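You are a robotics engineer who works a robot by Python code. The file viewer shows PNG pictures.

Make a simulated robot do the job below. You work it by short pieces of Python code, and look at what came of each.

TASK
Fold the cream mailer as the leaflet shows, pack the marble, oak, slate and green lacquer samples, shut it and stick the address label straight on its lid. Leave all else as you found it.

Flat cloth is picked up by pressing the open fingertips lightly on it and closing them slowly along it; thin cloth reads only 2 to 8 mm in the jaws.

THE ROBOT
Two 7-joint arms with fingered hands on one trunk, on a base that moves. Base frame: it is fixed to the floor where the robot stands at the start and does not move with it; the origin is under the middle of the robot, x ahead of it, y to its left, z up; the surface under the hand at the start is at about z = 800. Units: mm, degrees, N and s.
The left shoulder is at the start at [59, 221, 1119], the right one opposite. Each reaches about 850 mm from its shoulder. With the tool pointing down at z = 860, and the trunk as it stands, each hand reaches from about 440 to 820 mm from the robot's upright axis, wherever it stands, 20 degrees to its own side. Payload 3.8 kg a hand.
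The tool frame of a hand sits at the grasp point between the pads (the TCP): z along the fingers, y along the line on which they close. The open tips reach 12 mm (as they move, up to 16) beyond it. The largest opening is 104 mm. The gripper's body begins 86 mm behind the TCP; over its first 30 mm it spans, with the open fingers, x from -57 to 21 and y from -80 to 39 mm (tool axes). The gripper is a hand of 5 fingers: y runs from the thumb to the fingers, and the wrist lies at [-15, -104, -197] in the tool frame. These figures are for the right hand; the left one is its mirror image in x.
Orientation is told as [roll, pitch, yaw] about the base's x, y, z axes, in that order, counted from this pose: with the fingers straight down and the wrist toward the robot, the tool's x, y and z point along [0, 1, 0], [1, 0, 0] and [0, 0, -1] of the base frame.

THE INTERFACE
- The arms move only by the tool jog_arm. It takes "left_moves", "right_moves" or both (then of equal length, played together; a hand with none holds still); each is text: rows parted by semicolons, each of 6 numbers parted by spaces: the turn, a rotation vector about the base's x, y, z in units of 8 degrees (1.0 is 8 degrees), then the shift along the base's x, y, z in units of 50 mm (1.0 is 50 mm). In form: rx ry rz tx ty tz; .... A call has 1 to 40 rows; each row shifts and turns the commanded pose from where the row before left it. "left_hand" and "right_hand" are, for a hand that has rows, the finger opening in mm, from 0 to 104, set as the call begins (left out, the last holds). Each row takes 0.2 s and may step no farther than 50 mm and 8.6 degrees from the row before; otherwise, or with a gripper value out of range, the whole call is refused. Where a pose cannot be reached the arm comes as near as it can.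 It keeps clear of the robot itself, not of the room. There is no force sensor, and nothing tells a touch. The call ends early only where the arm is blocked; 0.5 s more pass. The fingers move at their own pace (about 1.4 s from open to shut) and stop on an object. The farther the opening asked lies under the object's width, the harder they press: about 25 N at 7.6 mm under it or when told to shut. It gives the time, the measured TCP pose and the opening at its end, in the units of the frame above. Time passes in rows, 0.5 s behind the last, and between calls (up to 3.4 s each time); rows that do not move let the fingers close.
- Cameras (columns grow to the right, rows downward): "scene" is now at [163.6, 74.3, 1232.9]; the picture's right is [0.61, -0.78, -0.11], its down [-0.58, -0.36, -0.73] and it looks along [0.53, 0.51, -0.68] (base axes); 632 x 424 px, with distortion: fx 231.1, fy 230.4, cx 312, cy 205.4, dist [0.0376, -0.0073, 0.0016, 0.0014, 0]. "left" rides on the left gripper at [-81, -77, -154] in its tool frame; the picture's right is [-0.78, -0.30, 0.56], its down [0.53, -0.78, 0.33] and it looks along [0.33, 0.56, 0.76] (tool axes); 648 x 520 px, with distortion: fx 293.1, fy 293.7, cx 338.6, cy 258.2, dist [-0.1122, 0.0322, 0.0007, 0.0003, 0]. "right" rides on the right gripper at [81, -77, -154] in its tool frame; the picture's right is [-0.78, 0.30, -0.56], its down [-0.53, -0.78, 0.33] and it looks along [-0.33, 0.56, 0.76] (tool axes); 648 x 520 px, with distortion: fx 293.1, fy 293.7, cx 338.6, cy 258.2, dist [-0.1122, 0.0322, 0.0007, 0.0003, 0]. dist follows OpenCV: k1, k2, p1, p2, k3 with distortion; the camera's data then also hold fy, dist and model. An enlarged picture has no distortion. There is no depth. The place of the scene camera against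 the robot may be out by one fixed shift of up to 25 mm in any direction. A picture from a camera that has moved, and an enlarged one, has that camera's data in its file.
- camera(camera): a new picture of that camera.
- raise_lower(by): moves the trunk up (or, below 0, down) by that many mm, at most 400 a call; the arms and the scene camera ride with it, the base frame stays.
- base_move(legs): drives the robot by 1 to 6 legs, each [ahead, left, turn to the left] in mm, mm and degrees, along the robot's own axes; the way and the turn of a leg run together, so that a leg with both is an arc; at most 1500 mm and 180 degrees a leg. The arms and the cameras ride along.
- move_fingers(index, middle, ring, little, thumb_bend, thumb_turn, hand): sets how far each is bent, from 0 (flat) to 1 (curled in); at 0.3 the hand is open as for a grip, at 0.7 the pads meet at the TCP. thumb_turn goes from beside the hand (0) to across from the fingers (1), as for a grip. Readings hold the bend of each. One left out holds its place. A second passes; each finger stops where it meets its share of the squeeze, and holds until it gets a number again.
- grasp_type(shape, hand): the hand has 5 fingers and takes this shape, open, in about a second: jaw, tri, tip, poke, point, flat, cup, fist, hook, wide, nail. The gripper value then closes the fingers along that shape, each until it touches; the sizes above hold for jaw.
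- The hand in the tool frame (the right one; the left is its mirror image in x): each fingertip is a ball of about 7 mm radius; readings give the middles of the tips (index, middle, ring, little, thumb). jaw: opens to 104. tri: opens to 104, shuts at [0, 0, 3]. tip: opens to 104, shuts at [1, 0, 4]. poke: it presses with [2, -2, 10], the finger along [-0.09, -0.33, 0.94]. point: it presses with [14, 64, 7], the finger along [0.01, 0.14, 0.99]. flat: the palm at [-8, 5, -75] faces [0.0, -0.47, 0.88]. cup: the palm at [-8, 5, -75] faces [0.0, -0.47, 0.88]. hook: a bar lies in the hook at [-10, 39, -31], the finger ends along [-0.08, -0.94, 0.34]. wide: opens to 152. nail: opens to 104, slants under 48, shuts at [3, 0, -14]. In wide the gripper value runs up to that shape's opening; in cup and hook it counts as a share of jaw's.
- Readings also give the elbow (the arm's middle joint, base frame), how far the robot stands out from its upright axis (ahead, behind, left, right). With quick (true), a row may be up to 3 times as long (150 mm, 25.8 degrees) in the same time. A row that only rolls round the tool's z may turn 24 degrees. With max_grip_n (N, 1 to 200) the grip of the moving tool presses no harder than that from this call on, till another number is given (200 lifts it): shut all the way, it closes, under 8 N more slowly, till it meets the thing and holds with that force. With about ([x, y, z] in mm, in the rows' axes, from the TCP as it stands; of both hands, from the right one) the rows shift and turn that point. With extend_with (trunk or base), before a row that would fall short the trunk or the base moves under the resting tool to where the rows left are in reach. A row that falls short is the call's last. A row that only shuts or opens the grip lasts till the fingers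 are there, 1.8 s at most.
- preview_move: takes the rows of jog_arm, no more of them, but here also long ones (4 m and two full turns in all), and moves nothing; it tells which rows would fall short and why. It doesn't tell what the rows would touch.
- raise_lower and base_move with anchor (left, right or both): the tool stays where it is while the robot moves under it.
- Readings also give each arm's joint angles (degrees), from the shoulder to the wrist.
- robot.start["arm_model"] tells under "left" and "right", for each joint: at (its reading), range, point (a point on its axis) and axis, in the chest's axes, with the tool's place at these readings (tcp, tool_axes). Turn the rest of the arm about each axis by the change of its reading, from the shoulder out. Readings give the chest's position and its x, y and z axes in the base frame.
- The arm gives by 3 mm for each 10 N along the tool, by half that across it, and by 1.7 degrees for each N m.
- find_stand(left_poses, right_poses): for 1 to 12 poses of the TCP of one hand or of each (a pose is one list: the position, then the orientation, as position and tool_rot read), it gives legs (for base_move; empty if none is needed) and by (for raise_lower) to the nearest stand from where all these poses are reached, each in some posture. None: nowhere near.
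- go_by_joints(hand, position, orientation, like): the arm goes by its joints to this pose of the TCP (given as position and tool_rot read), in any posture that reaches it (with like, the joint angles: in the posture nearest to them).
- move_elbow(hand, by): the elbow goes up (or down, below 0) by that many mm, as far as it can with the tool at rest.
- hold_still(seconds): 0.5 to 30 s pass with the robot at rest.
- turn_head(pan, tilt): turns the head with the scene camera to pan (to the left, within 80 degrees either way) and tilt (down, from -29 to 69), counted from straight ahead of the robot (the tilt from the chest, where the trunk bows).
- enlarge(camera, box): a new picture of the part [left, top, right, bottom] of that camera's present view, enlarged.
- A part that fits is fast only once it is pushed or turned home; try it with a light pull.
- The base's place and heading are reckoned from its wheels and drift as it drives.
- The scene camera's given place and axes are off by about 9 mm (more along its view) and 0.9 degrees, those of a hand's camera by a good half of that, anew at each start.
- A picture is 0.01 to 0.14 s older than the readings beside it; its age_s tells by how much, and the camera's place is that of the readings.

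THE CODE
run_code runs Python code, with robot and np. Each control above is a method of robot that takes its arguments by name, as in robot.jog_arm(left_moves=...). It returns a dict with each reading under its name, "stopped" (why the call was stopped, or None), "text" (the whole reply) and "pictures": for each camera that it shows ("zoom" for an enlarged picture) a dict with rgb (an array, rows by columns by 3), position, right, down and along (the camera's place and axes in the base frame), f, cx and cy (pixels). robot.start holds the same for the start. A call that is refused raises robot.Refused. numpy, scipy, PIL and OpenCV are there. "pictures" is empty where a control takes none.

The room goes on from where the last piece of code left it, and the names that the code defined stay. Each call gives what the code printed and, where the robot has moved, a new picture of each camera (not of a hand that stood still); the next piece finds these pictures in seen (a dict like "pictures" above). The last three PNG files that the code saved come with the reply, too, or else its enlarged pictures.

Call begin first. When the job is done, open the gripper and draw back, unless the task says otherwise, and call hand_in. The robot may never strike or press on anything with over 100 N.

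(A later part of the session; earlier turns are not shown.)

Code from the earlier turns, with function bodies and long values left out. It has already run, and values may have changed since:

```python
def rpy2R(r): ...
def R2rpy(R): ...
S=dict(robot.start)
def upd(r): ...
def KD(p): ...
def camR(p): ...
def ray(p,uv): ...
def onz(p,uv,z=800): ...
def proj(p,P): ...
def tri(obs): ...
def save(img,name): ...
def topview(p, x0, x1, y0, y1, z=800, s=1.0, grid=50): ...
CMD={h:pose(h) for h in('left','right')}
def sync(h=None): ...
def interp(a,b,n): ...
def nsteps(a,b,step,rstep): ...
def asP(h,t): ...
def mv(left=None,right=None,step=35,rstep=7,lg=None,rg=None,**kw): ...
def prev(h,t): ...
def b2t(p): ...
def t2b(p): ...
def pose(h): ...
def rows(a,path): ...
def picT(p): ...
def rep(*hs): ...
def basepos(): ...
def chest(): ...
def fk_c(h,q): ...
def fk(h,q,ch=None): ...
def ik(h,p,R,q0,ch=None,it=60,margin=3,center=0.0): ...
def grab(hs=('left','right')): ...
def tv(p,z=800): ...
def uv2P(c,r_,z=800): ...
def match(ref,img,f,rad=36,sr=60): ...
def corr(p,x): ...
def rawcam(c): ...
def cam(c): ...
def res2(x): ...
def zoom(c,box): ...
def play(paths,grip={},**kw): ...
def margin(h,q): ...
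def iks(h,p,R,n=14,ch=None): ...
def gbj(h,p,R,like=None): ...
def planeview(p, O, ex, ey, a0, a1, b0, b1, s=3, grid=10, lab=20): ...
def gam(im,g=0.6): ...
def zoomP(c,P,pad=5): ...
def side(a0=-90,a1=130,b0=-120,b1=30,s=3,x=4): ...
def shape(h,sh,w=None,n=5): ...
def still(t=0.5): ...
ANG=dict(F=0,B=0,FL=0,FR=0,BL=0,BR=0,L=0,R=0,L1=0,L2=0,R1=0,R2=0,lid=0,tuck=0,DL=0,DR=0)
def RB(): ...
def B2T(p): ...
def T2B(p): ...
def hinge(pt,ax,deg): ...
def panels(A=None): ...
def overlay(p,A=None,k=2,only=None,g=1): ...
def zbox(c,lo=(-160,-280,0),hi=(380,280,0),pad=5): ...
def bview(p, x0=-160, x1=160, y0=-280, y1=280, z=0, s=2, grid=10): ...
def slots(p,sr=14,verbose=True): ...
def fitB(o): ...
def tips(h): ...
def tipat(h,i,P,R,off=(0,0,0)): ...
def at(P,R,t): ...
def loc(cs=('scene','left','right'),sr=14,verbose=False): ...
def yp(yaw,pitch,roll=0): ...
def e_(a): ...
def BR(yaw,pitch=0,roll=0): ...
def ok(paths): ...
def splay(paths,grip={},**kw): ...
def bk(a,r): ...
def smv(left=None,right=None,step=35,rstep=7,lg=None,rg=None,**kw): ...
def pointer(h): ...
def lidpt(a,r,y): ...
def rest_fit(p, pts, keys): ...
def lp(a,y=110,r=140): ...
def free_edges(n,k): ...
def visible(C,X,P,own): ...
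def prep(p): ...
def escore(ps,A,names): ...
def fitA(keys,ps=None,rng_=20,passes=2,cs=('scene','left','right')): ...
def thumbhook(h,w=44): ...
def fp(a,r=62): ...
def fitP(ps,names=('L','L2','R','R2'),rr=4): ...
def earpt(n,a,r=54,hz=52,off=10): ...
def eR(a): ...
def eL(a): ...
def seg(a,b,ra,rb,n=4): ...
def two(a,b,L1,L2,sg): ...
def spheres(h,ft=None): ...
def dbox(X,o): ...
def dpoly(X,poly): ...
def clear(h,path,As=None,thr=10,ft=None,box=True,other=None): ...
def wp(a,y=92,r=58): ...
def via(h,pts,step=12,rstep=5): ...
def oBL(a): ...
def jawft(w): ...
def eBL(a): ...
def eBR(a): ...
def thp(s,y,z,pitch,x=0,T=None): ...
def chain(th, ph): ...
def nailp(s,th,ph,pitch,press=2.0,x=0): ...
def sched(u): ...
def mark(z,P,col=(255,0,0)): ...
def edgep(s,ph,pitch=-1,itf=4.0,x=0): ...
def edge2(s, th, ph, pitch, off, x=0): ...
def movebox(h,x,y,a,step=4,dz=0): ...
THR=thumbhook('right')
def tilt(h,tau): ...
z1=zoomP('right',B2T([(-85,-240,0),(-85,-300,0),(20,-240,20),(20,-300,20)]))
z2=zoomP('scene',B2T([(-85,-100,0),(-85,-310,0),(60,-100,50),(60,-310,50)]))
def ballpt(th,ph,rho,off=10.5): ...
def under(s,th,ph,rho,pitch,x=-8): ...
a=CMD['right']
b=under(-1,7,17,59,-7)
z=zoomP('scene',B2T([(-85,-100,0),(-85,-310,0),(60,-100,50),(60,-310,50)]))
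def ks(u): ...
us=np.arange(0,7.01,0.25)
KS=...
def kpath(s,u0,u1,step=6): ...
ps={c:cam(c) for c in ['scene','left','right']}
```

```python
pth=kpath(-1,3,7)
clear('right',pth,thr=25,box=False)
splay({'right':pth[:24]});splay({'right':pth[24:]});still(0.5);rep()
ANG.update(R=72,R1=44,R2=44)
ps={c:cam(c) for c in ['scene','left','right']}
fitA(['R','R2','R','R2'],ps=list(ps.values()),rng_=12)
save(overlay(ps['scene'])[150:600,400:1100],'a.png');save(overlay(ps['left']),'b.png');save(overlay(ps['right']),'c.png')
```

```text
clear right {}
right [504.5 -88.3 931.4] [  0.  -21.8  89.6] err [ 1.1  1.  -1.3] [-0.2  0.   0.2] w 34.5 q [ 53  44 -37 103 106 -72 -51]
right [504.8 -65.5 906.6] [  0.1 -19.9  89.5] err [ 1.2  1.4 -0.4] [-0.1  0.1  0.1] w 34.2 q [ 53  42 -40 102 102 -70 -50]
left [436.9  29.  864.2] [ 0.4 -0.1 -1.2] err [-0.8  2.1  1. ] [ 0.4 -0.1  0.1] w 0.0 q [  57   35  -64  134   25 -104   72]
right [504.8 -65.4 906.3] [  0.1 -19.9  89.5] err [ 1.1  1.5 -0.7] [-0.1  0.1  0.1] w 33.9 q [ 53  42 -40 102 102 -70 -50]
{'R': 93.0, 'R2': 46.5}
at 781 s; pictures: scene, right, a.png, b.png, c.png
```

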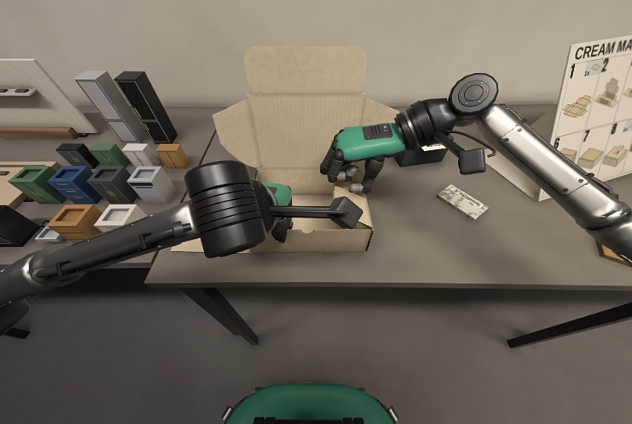

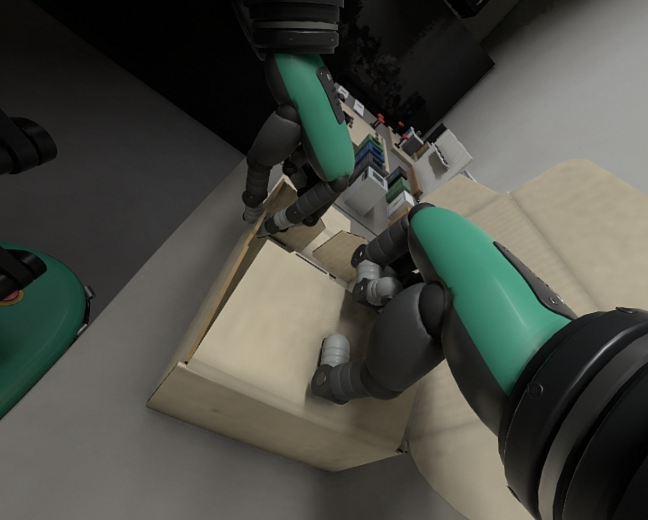

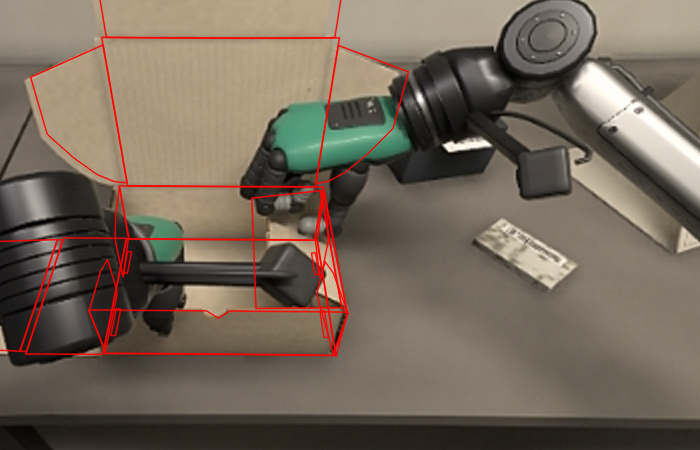

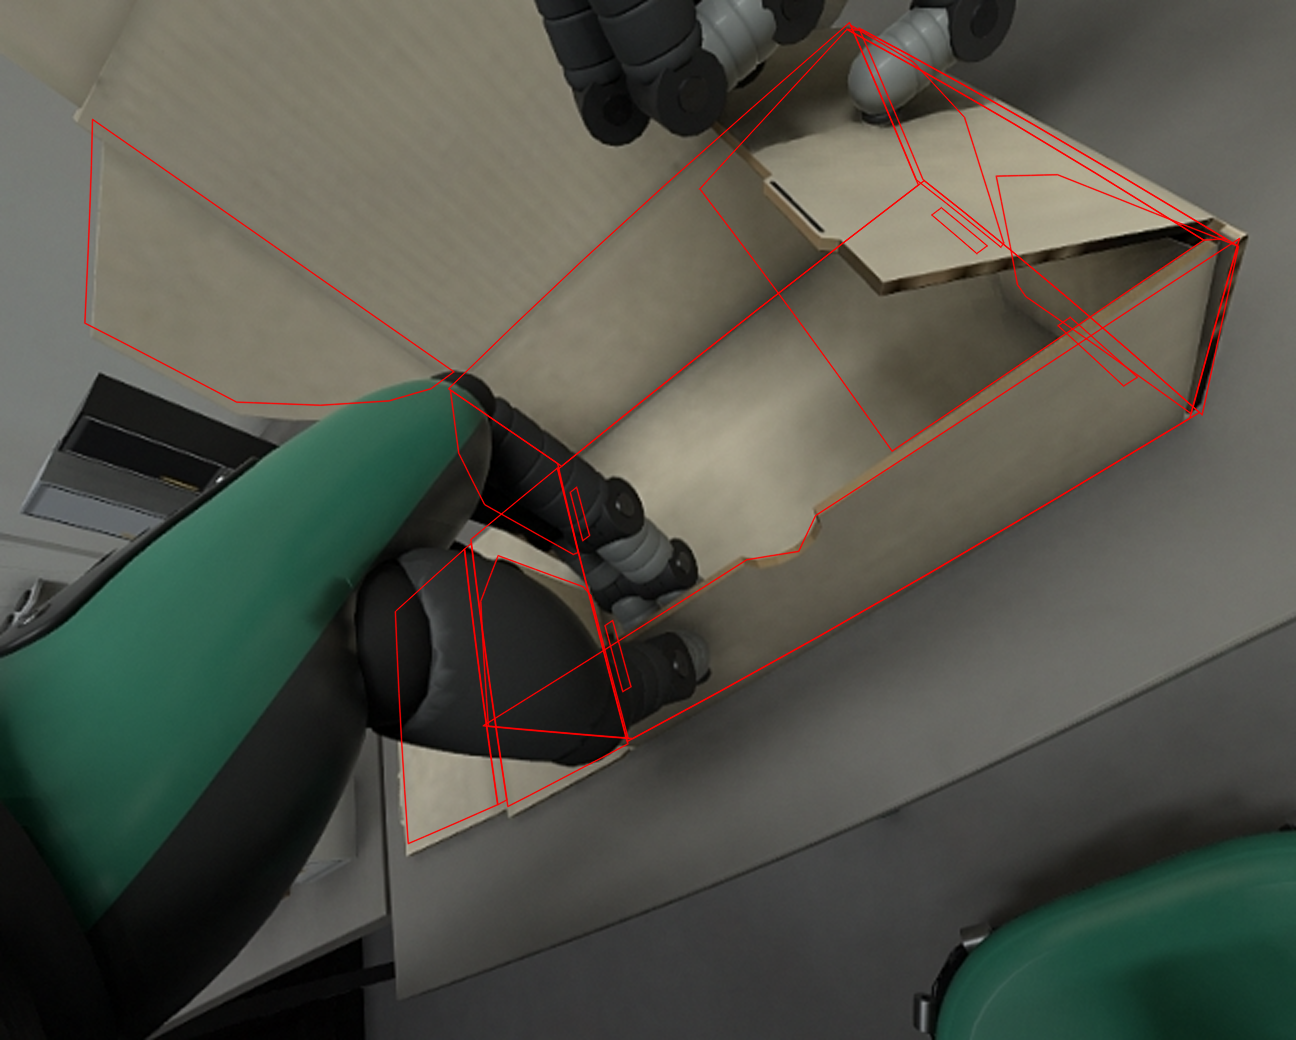

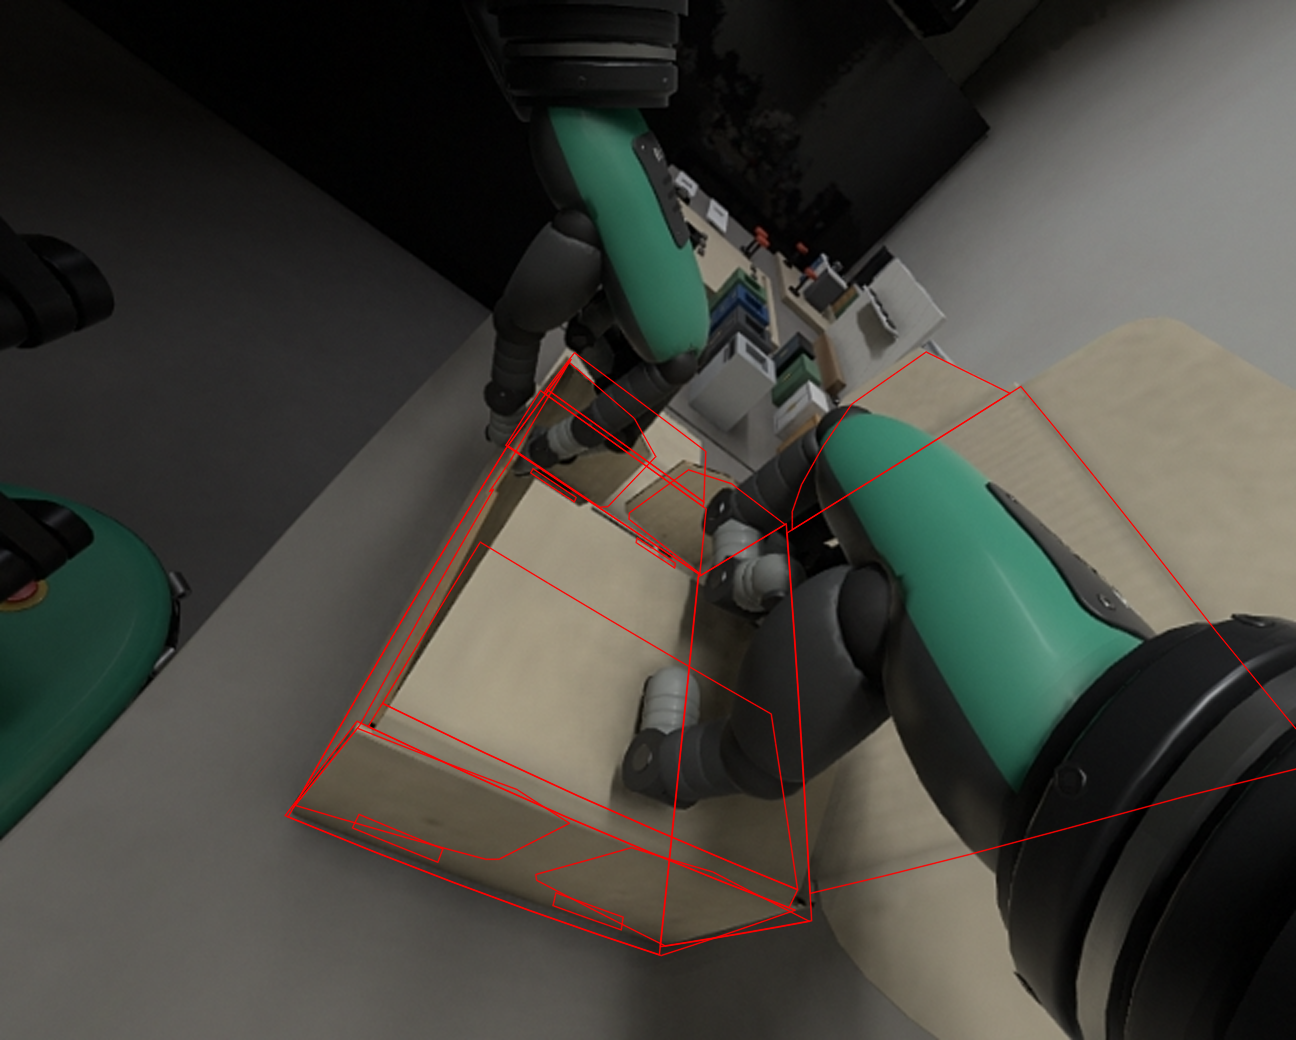

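```python
ANG.update(R=90,R1=30,R2=30)
pp=[prep(p) for p in ps.values()]
fitP(pp,names=('L','L2','F','R','BL','B'),rr=3)
fitA(['R2','R','R2'],ps=list(ps.values()),rng_=8)
print(T2B(tips('right'))[4], chain(ANG['R'],ANG['R1']+ANG['R2']))
z=zoomP('left',B2T([(-85,-30,60),(-85,-125,60),(-85,-30,125),(-85,-125,125),(-85,-125,0)]));save(overlay(z,k=2,only=['R','R1','R2','F','FR']),'a.png')
z=zoomP('right',B2T([(50,-90,60),(50,-125,60),(100,-90,90),(100,-125,90)]));save(overlay(z,k=1,only=['R','R1','R2','B','BR']),'b.png')
```

```text
box {'x': 508.8, 'y': -14.8, 'a': -0.1, 'z': 804.2}
{'R2': 29.0, 'R': 90.0}
[ -4.8 -82.9 106.1] (array([113. ,  74.5]), array([109.8,  80.2]), array([ 48.8, 118.3]))
at 781 s; pictures: a.png, b.png
```

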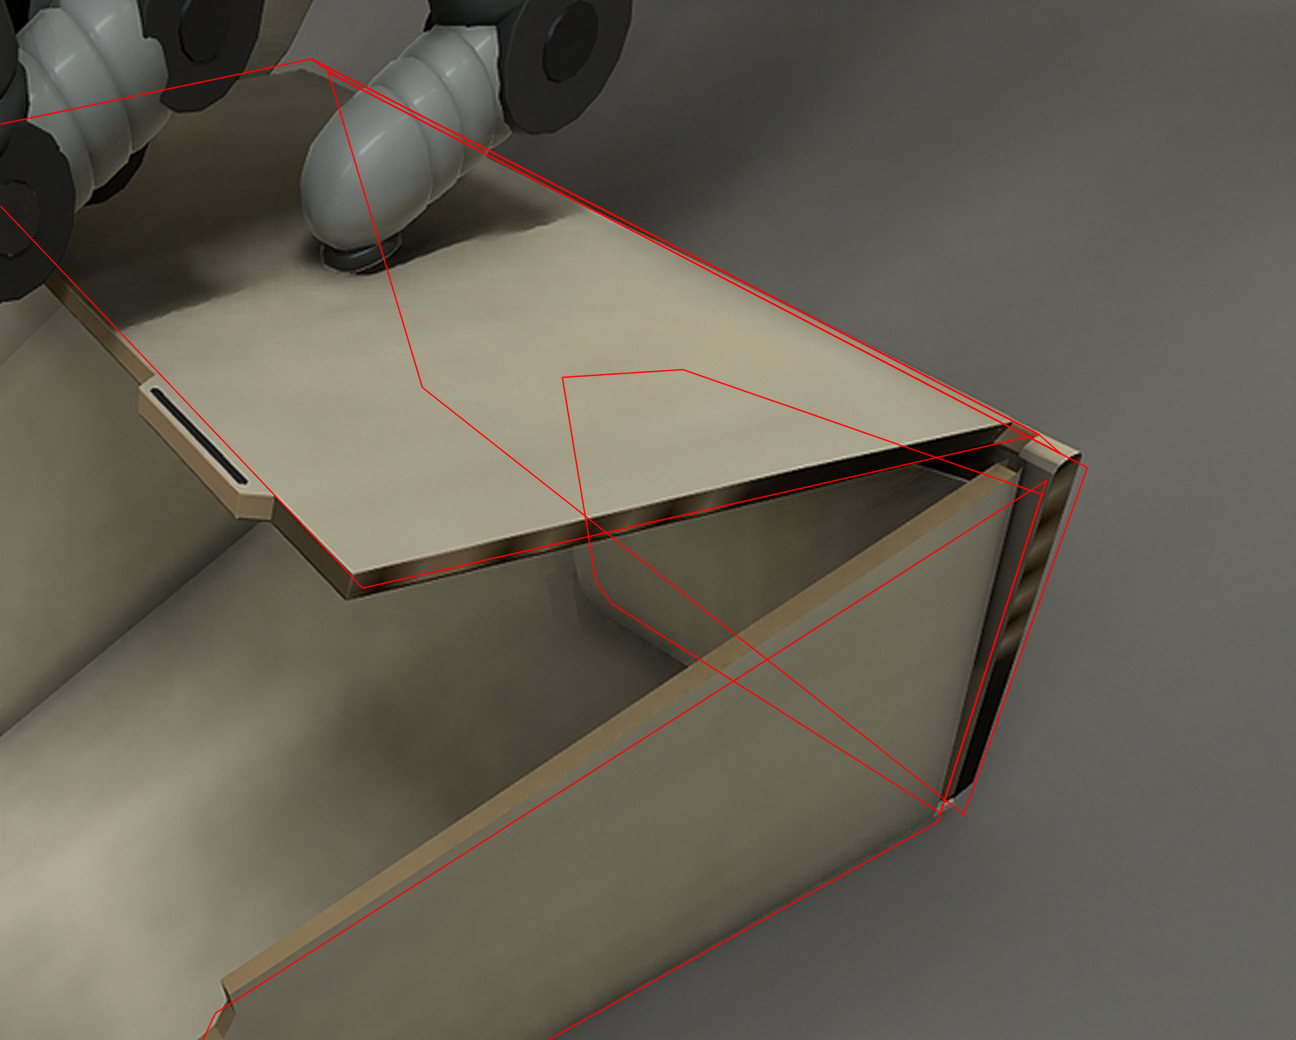

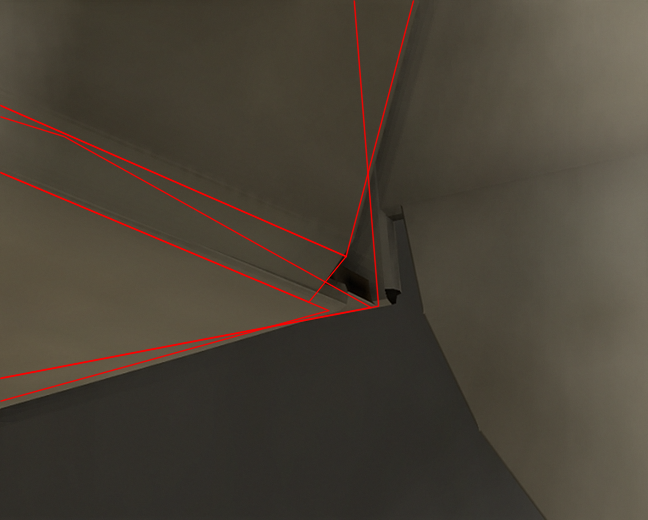

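```python
def ballpt(th,ph,rho,off=9.0):
    a=np.radians(th+ph);d=np.array([np.cos(a),np.sin(a)]);n=np.array([-d[1],d[0]])
    return chain(th,ph)[1]+[0,-1.5]+rho*d-off*n
KS=np.array([[90,58,37,-20],[90,75,42,-10],[89,92,46,4],[89,110,48,21]],float)
pth=kpath(-1,0,3);x0=T2B(CMD['right'][0]+CMD['right'][1]@THR);print(x0,ballpt(90,58,37))
clear('right',pth,As=[{'R':ks(u)[0],'R1':ks(u)[1]/2,'R2':ks(u)[1]/2} for u in np.linspace(0,3,37)[1:]],thr=20)
splay({'right':pth[1::2]});still(0.5);rep()
ANG.update(R=88,R1=55,R2=55)
ps={c:cam(c) for c in ['scene','left','right']}
fitA(['R','R2','R','R2'],ps=list(ps.values()),rng_=8)
save(overlay(ps['left']),'b.png');save(overlay(ps['right']),'c.png')
```

```text
[ -6.7 -85.2 106.4] [ 83.2 105.9]
clear right {'thumb/R2': (-2, 6), 'index/R2': (7, 0), 'middle/R2': (7, 0), 'ring/R2': (7, 0), 'thumb/R1': (11, 7), 'cam/hand': (11, 35), 'little/R2': (15, 0), 'thumb/R': (17, 1), 'body/hand': (18, 35), 'index/hand': (18, 35)}
right [503.  -50.9 848.6] [-0.  21.2 89.7] err [ 0.9  2.1 -0.9] [-0.2  0.  -0.2] w 34.6 q [ 73  27 -65  95  74 -90 -29]
left [436.9  28.9 864.4] [ 0.3 -0.1 -1.2] err [-0.7  2.   1.2] [ 0.3 -0.1  0.1] w 0.0 q [  57   35  -64  134   25 -104   72]
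right [503.1 -50.9 848.8] [ 0.1 21.  89.9] err [ 1.   2.  -0.7] [ 0.   0.1 -0. ] w 34.6 q [ 73  27 -65  95  74 -90 -29]
{'R': 92.0, 'R2': 54.5}
at 786 s; pictures: scene, right, b.png, c.png
```

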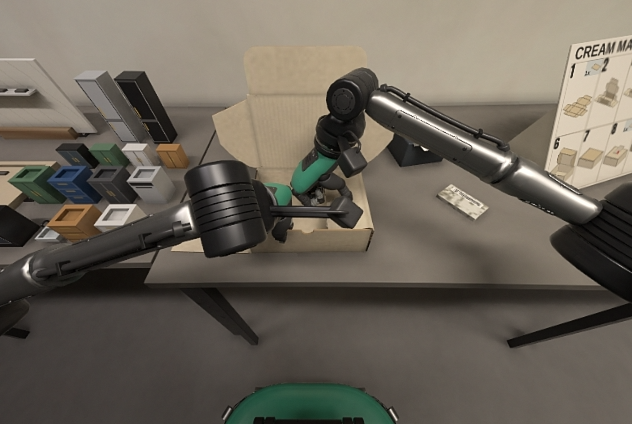

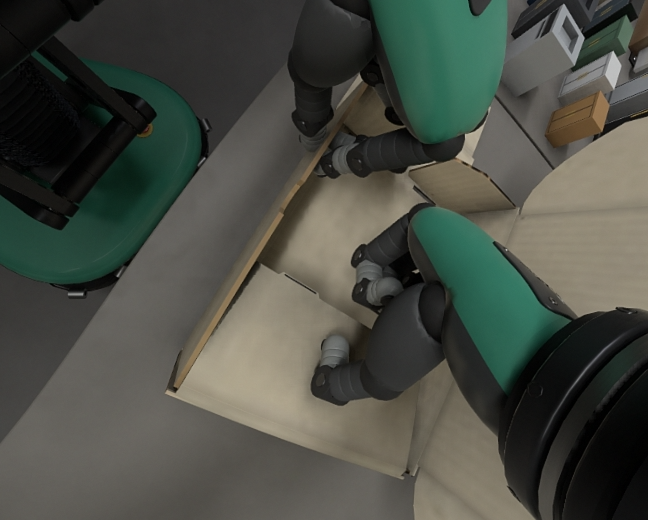

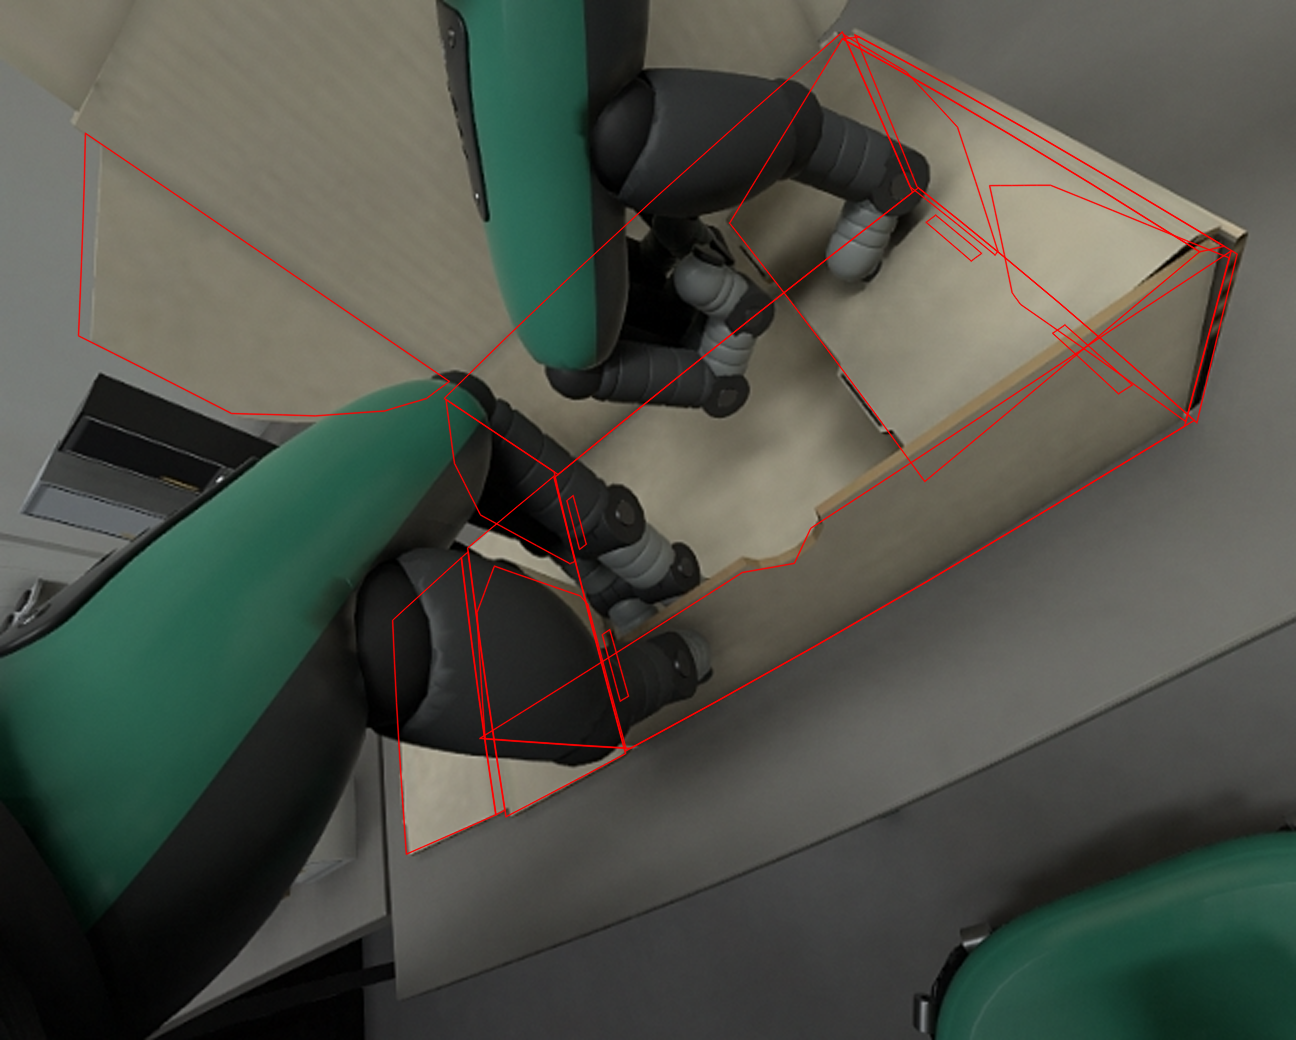

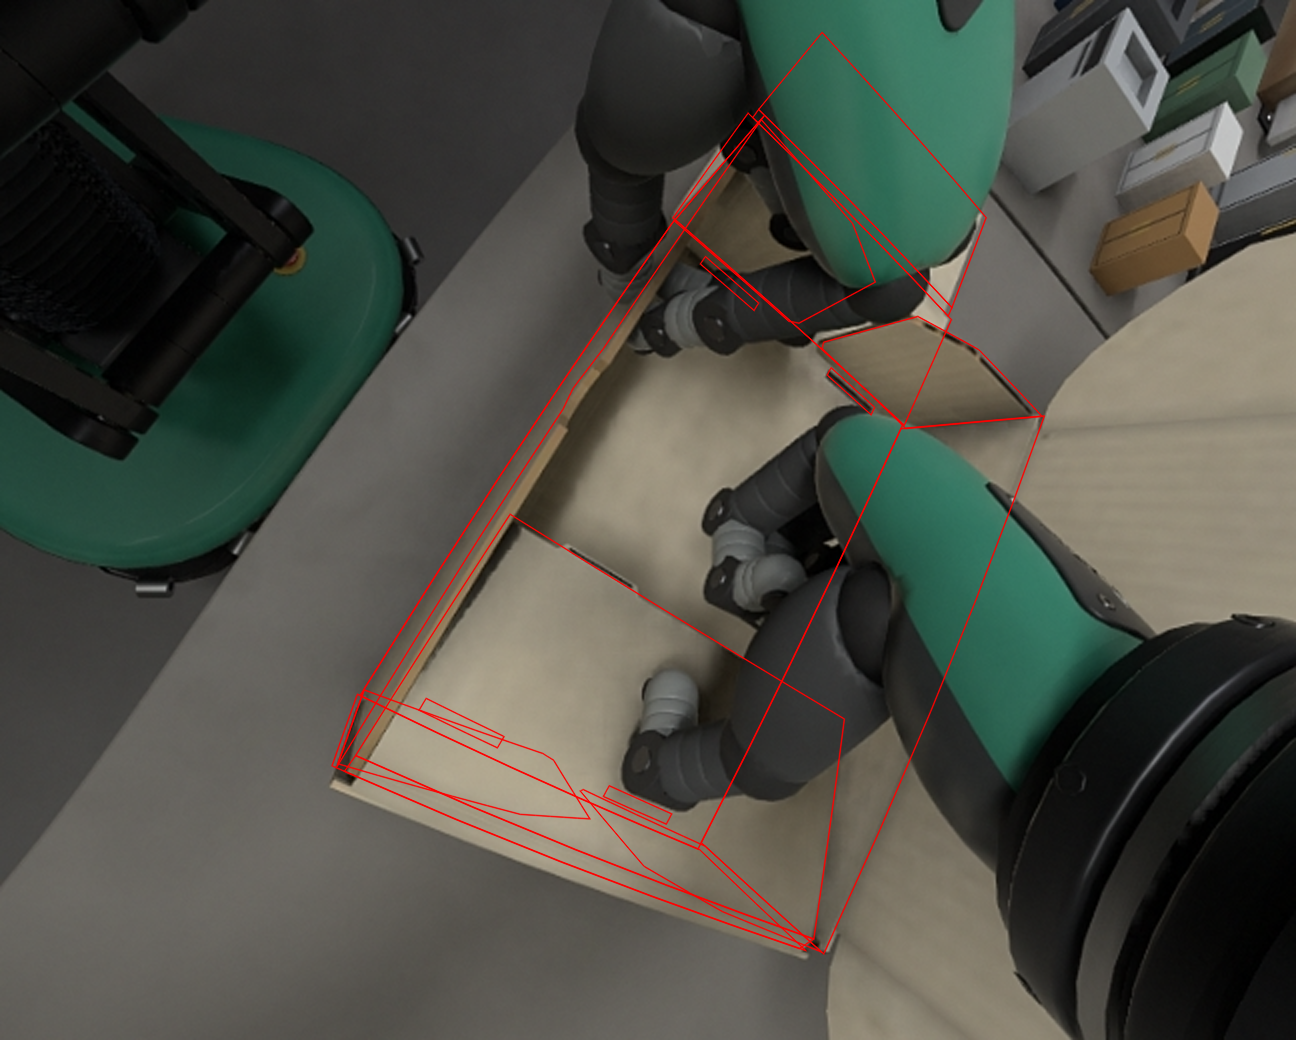

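```python
back=[under(-1,*ks(u)) for u in np.linspace(3,1,9)[1:]]
back+=via('right',[back[-1]],step=100)[:0]
a=back[-1]
for b in [under(-1,75,62,48,-15),under(-1,60,55,55,-15),thp(-1,215,150,-15,x=-8)]:
    back+=interp(a,b,5);a=b
splay({'right':back});still(0.5);rep('right')
ANG.update(R=58,R1=31,R2=31)
ps={c:cam(c) for c in ['scene','left','right']}
fitA(['R','R2','R','R2','B'],ps=list(ps.values()),rng_=14)
save(overlay(ps['scene'])[150:600,400:1100],'a.png');save(overlay(ps['left']),'b.png');save(overlay(ps['right']),'c.png')
```

```text
right [ 503.8 -196.8  946.7] [ -0.2 -14.8  89.9] err [ 2.   0.4 -1. ] [-0.2 -0.2 -0.1] w 34.6 q [ 55  56 -33 100 113 -82 -57]
right [ 503.7 -196.4  946.6] [ -0.1 -14.8  89.9] err [ 1.9  0.7 -1.1] [-0.2 -0.1 -0. ] w 34.6 q [ 55  56 -33 100 113 -82 -57]
{'R': 70.0, 'R2': 31.5, 'B': 82.0}
at 792 s; pictures: scene, right, a.png, b.png, c.png
```

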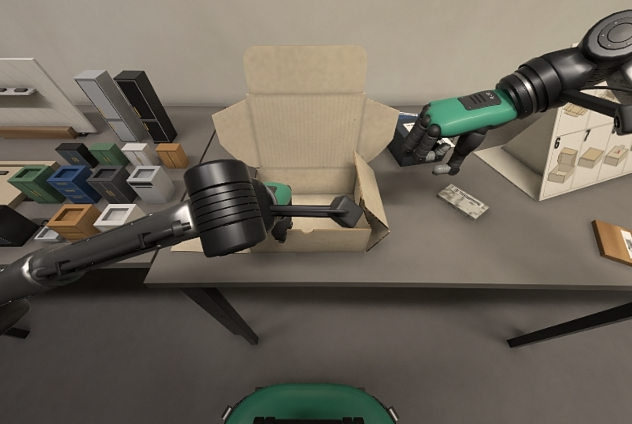

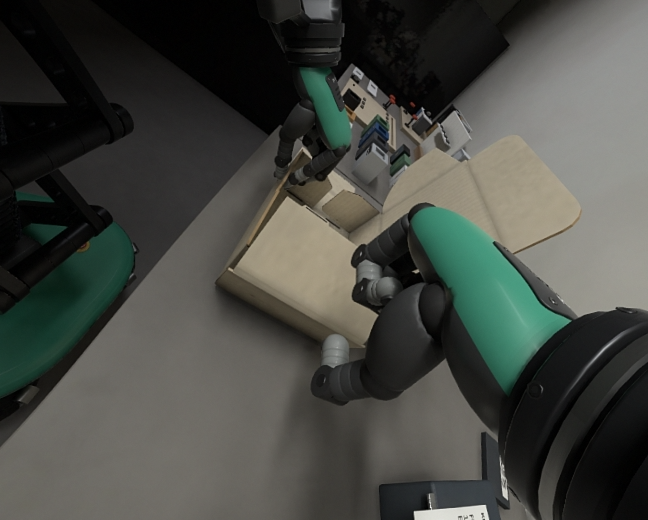

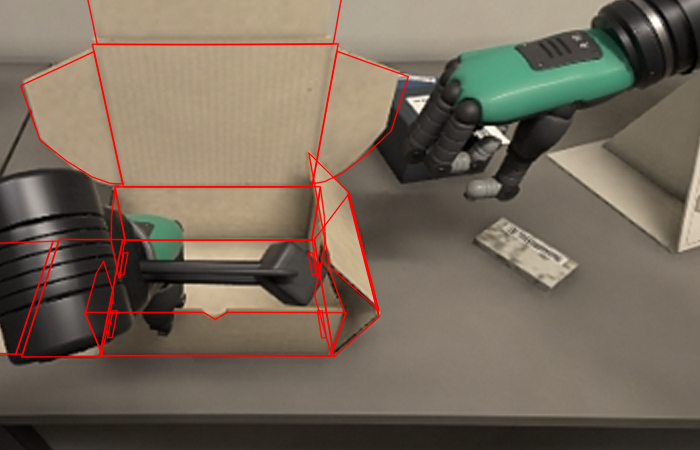

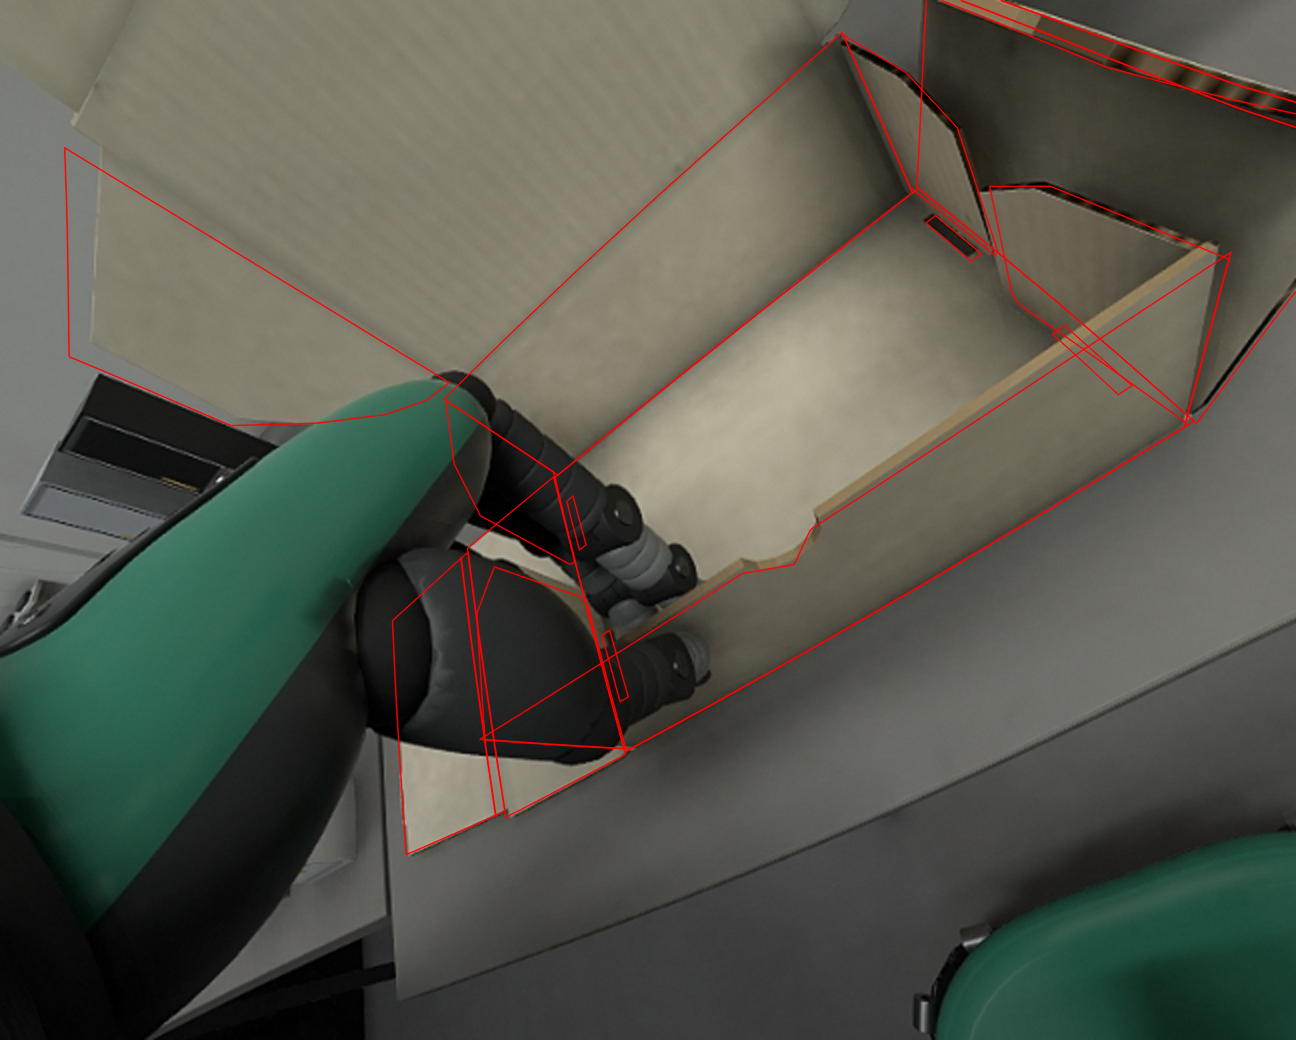

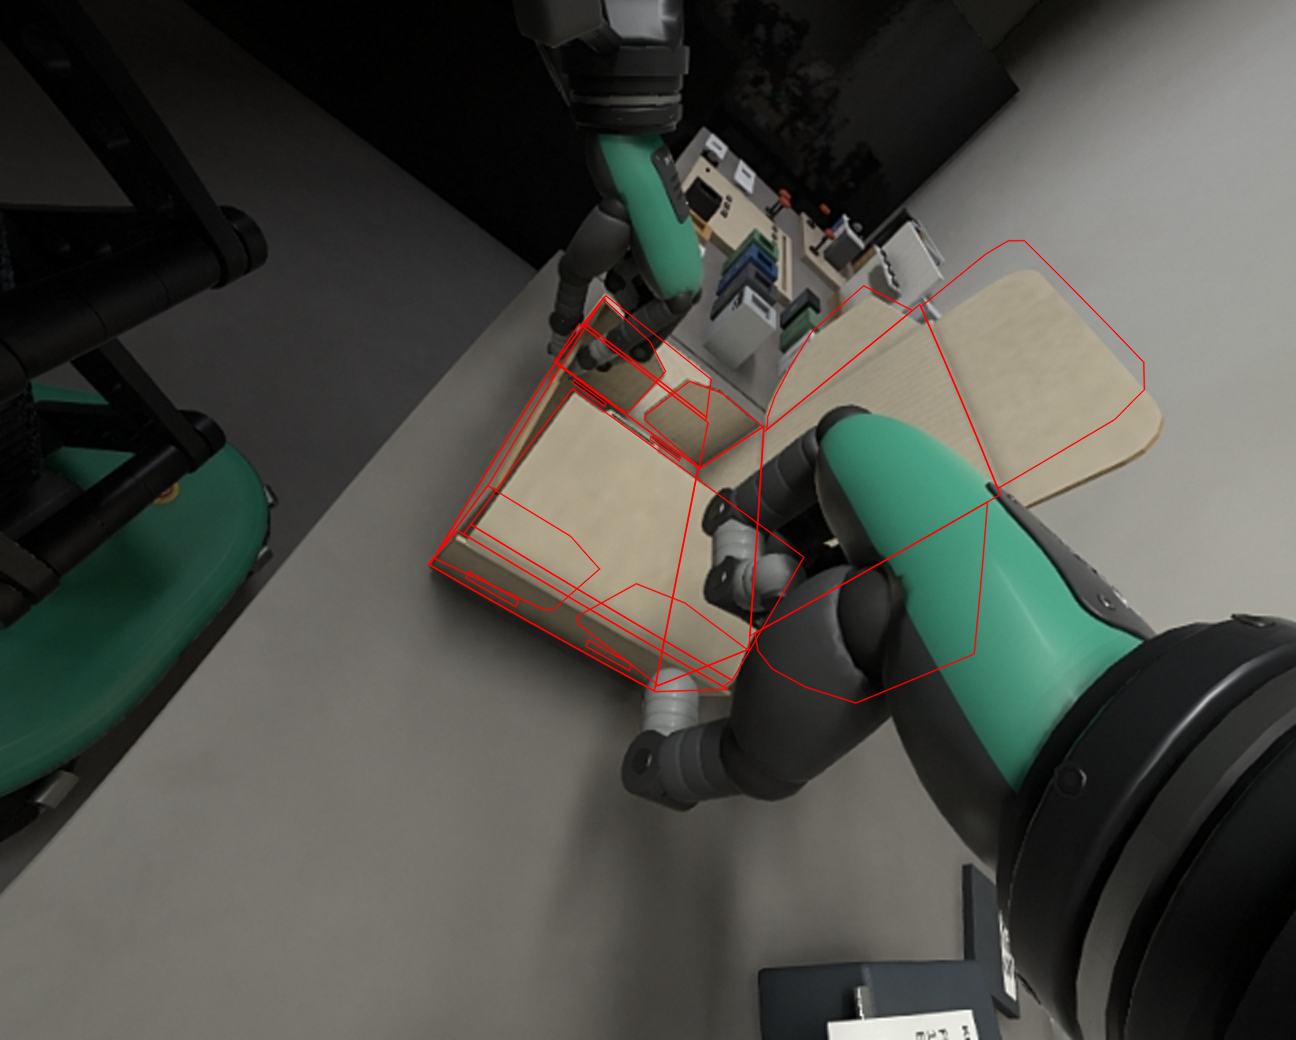

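```python
ANG.update(lid=1)
shape('right','jaw',60);print(S['right_fingertips'])
def jw(s,th,ph,rho,w,pitch,off=9.0,x=-11):
    b=ballpt(th,ph,rho,off);return at(B2T([x,s*b[0],b[1]]),BR(-90*s,pitch),np.array([0,w/2+7.3,3.7]))
def thumb_of(P,w): return T2B(P[0]+P[1]@np.array([0,-(w/2+8),3]))
KJ=np.array([[70,63,55,-25,22],[70,63,55,-25,9],[88,70,54,-25,9],[90,90,52,-25,9],[90,110,52,-25,9]],float)
def kj(u): return [np.interp(u,np.arange(len(KJ)),KJ[:,i]) for i in range(5)]
def kjp(s,u): th,ph,rho,pi,off=kj(u);return jw(s,th,ph,rho,60,pi,off)
us=np.linspace(0,4,25)
for u in range(5): print(u,thumb_of(kjp(-1,u),60).round())
clear('right',[kjp(-1,u) for u in us],As=[{'R':kj(u)[0],'R1':kj(u)[1]/2,'R2':kj(u)[1]/2} for u in us],thr=20)
p0=kjp(-1,0);pa=via('right',[(p0[0]+[0,-25,25],p0[1]),p0],step=15)
clear('right',pa,thr=15);print(ok({'right':pa+[kjp(-1,u) for u in us]}))
```

```text
[[5.6, 36.8, 4.8], [-10.8, 36.6, 4.2], [-27.0, 38.1, 0.1], [-43.4, 39.7, -11.9], [-0.2, -38.2, 3.7]]
0 [ -11. -184.   99.]
1 [ -11. -175.   90.]
2 [ -11. -134.   76.]
3 [ -11. -125.   55.]
4 [ -11. -124.   36.]
clear right {'index/R2': (-3, 12), 'middle/R2': (-2, 24), 'thumb/R': (1, 20), 'ring/R2': (2, 24), 'thumb/R1': (7, 14), 'thumb/FR': (11, 22), 'little/R2': (11, 24), 'thumb/R2': (12, 13), 'thumb/BR': (17, 24)}
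clear right {'index/R2': (11, 4), 'middle/R2': (12, 4)}
None
at 795 s; pictures: scene, right
```

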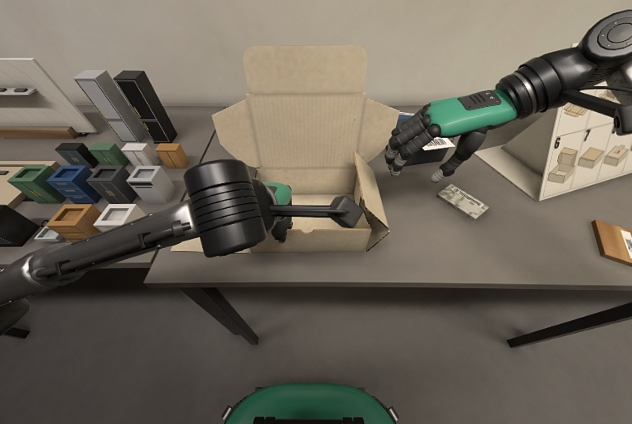

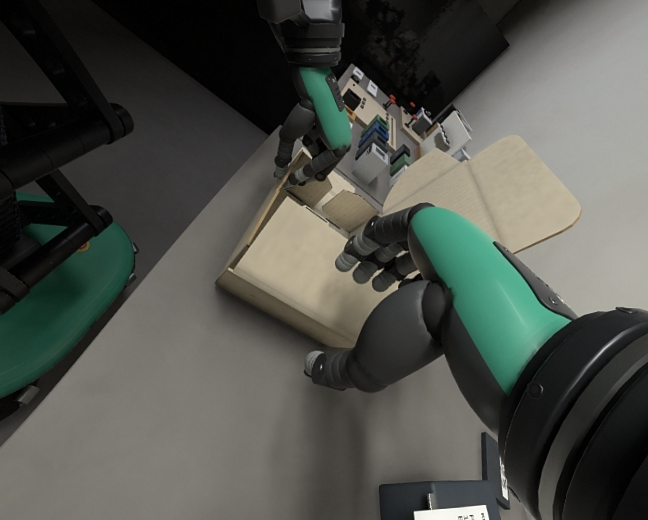

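```python
splay({'right':pa},{'right':60},max_grip_n=20)
splay({'right':[kjp(-1,u) for u in np.linspace(0,4,29)[1:]]});still(0.5);rep();print(T2B(tips('right')).round(1))
ANG.update(R=90,R1=55,R2=55)
ps={c:cam(c) for c in ['scene','left','right']}
save(overlay(ps['left']),'b.png');save(overlay(ps['right']),'c.png')
```

```text
right [ 498.4 -166.1  920.4] [ -0.1 -25.2  90. ] err [ 1.  -0.3 -1.5] [ 0.2 -0.1  0.1] w 60.5 q [ 46  54 -30 100 118 -75 -64]
right [ 498.6 -104.9  857.4] [ -0.2 -25.3  90. ] err [ 1.   0.9 -1.8] [ 0.3 -0.2  0. ] w 60.6 q [ 43  46 -37  99 110 -67 -65]
left [436.7  29.  864.5] [ 0.4 -0.1 -1.2] err [-1.   2.1  1.3] [ 0.4 -0.1  0.1] w 0.0 q [  57   35  -64  134   25 -104   72]
right [ 498.5 -104.8  857.4] [ -0.1 -25.3  90. ] err [ 0.9  1.  -1.8] [ 0.3 -0.1  0.1] w 60.6 q [ 43  46 -37  99 110 -67 -65]
[[ -15.7  -54.8   64.6]
 [   0.6  -55.6   65.2]
 [  16.9  -55.6   69.5]
 [  33.2  -59.2   81. ]
 [  -9.8 -123.    33.5]]
at 803 s; pictures: scene, right, b.png, c.png
```

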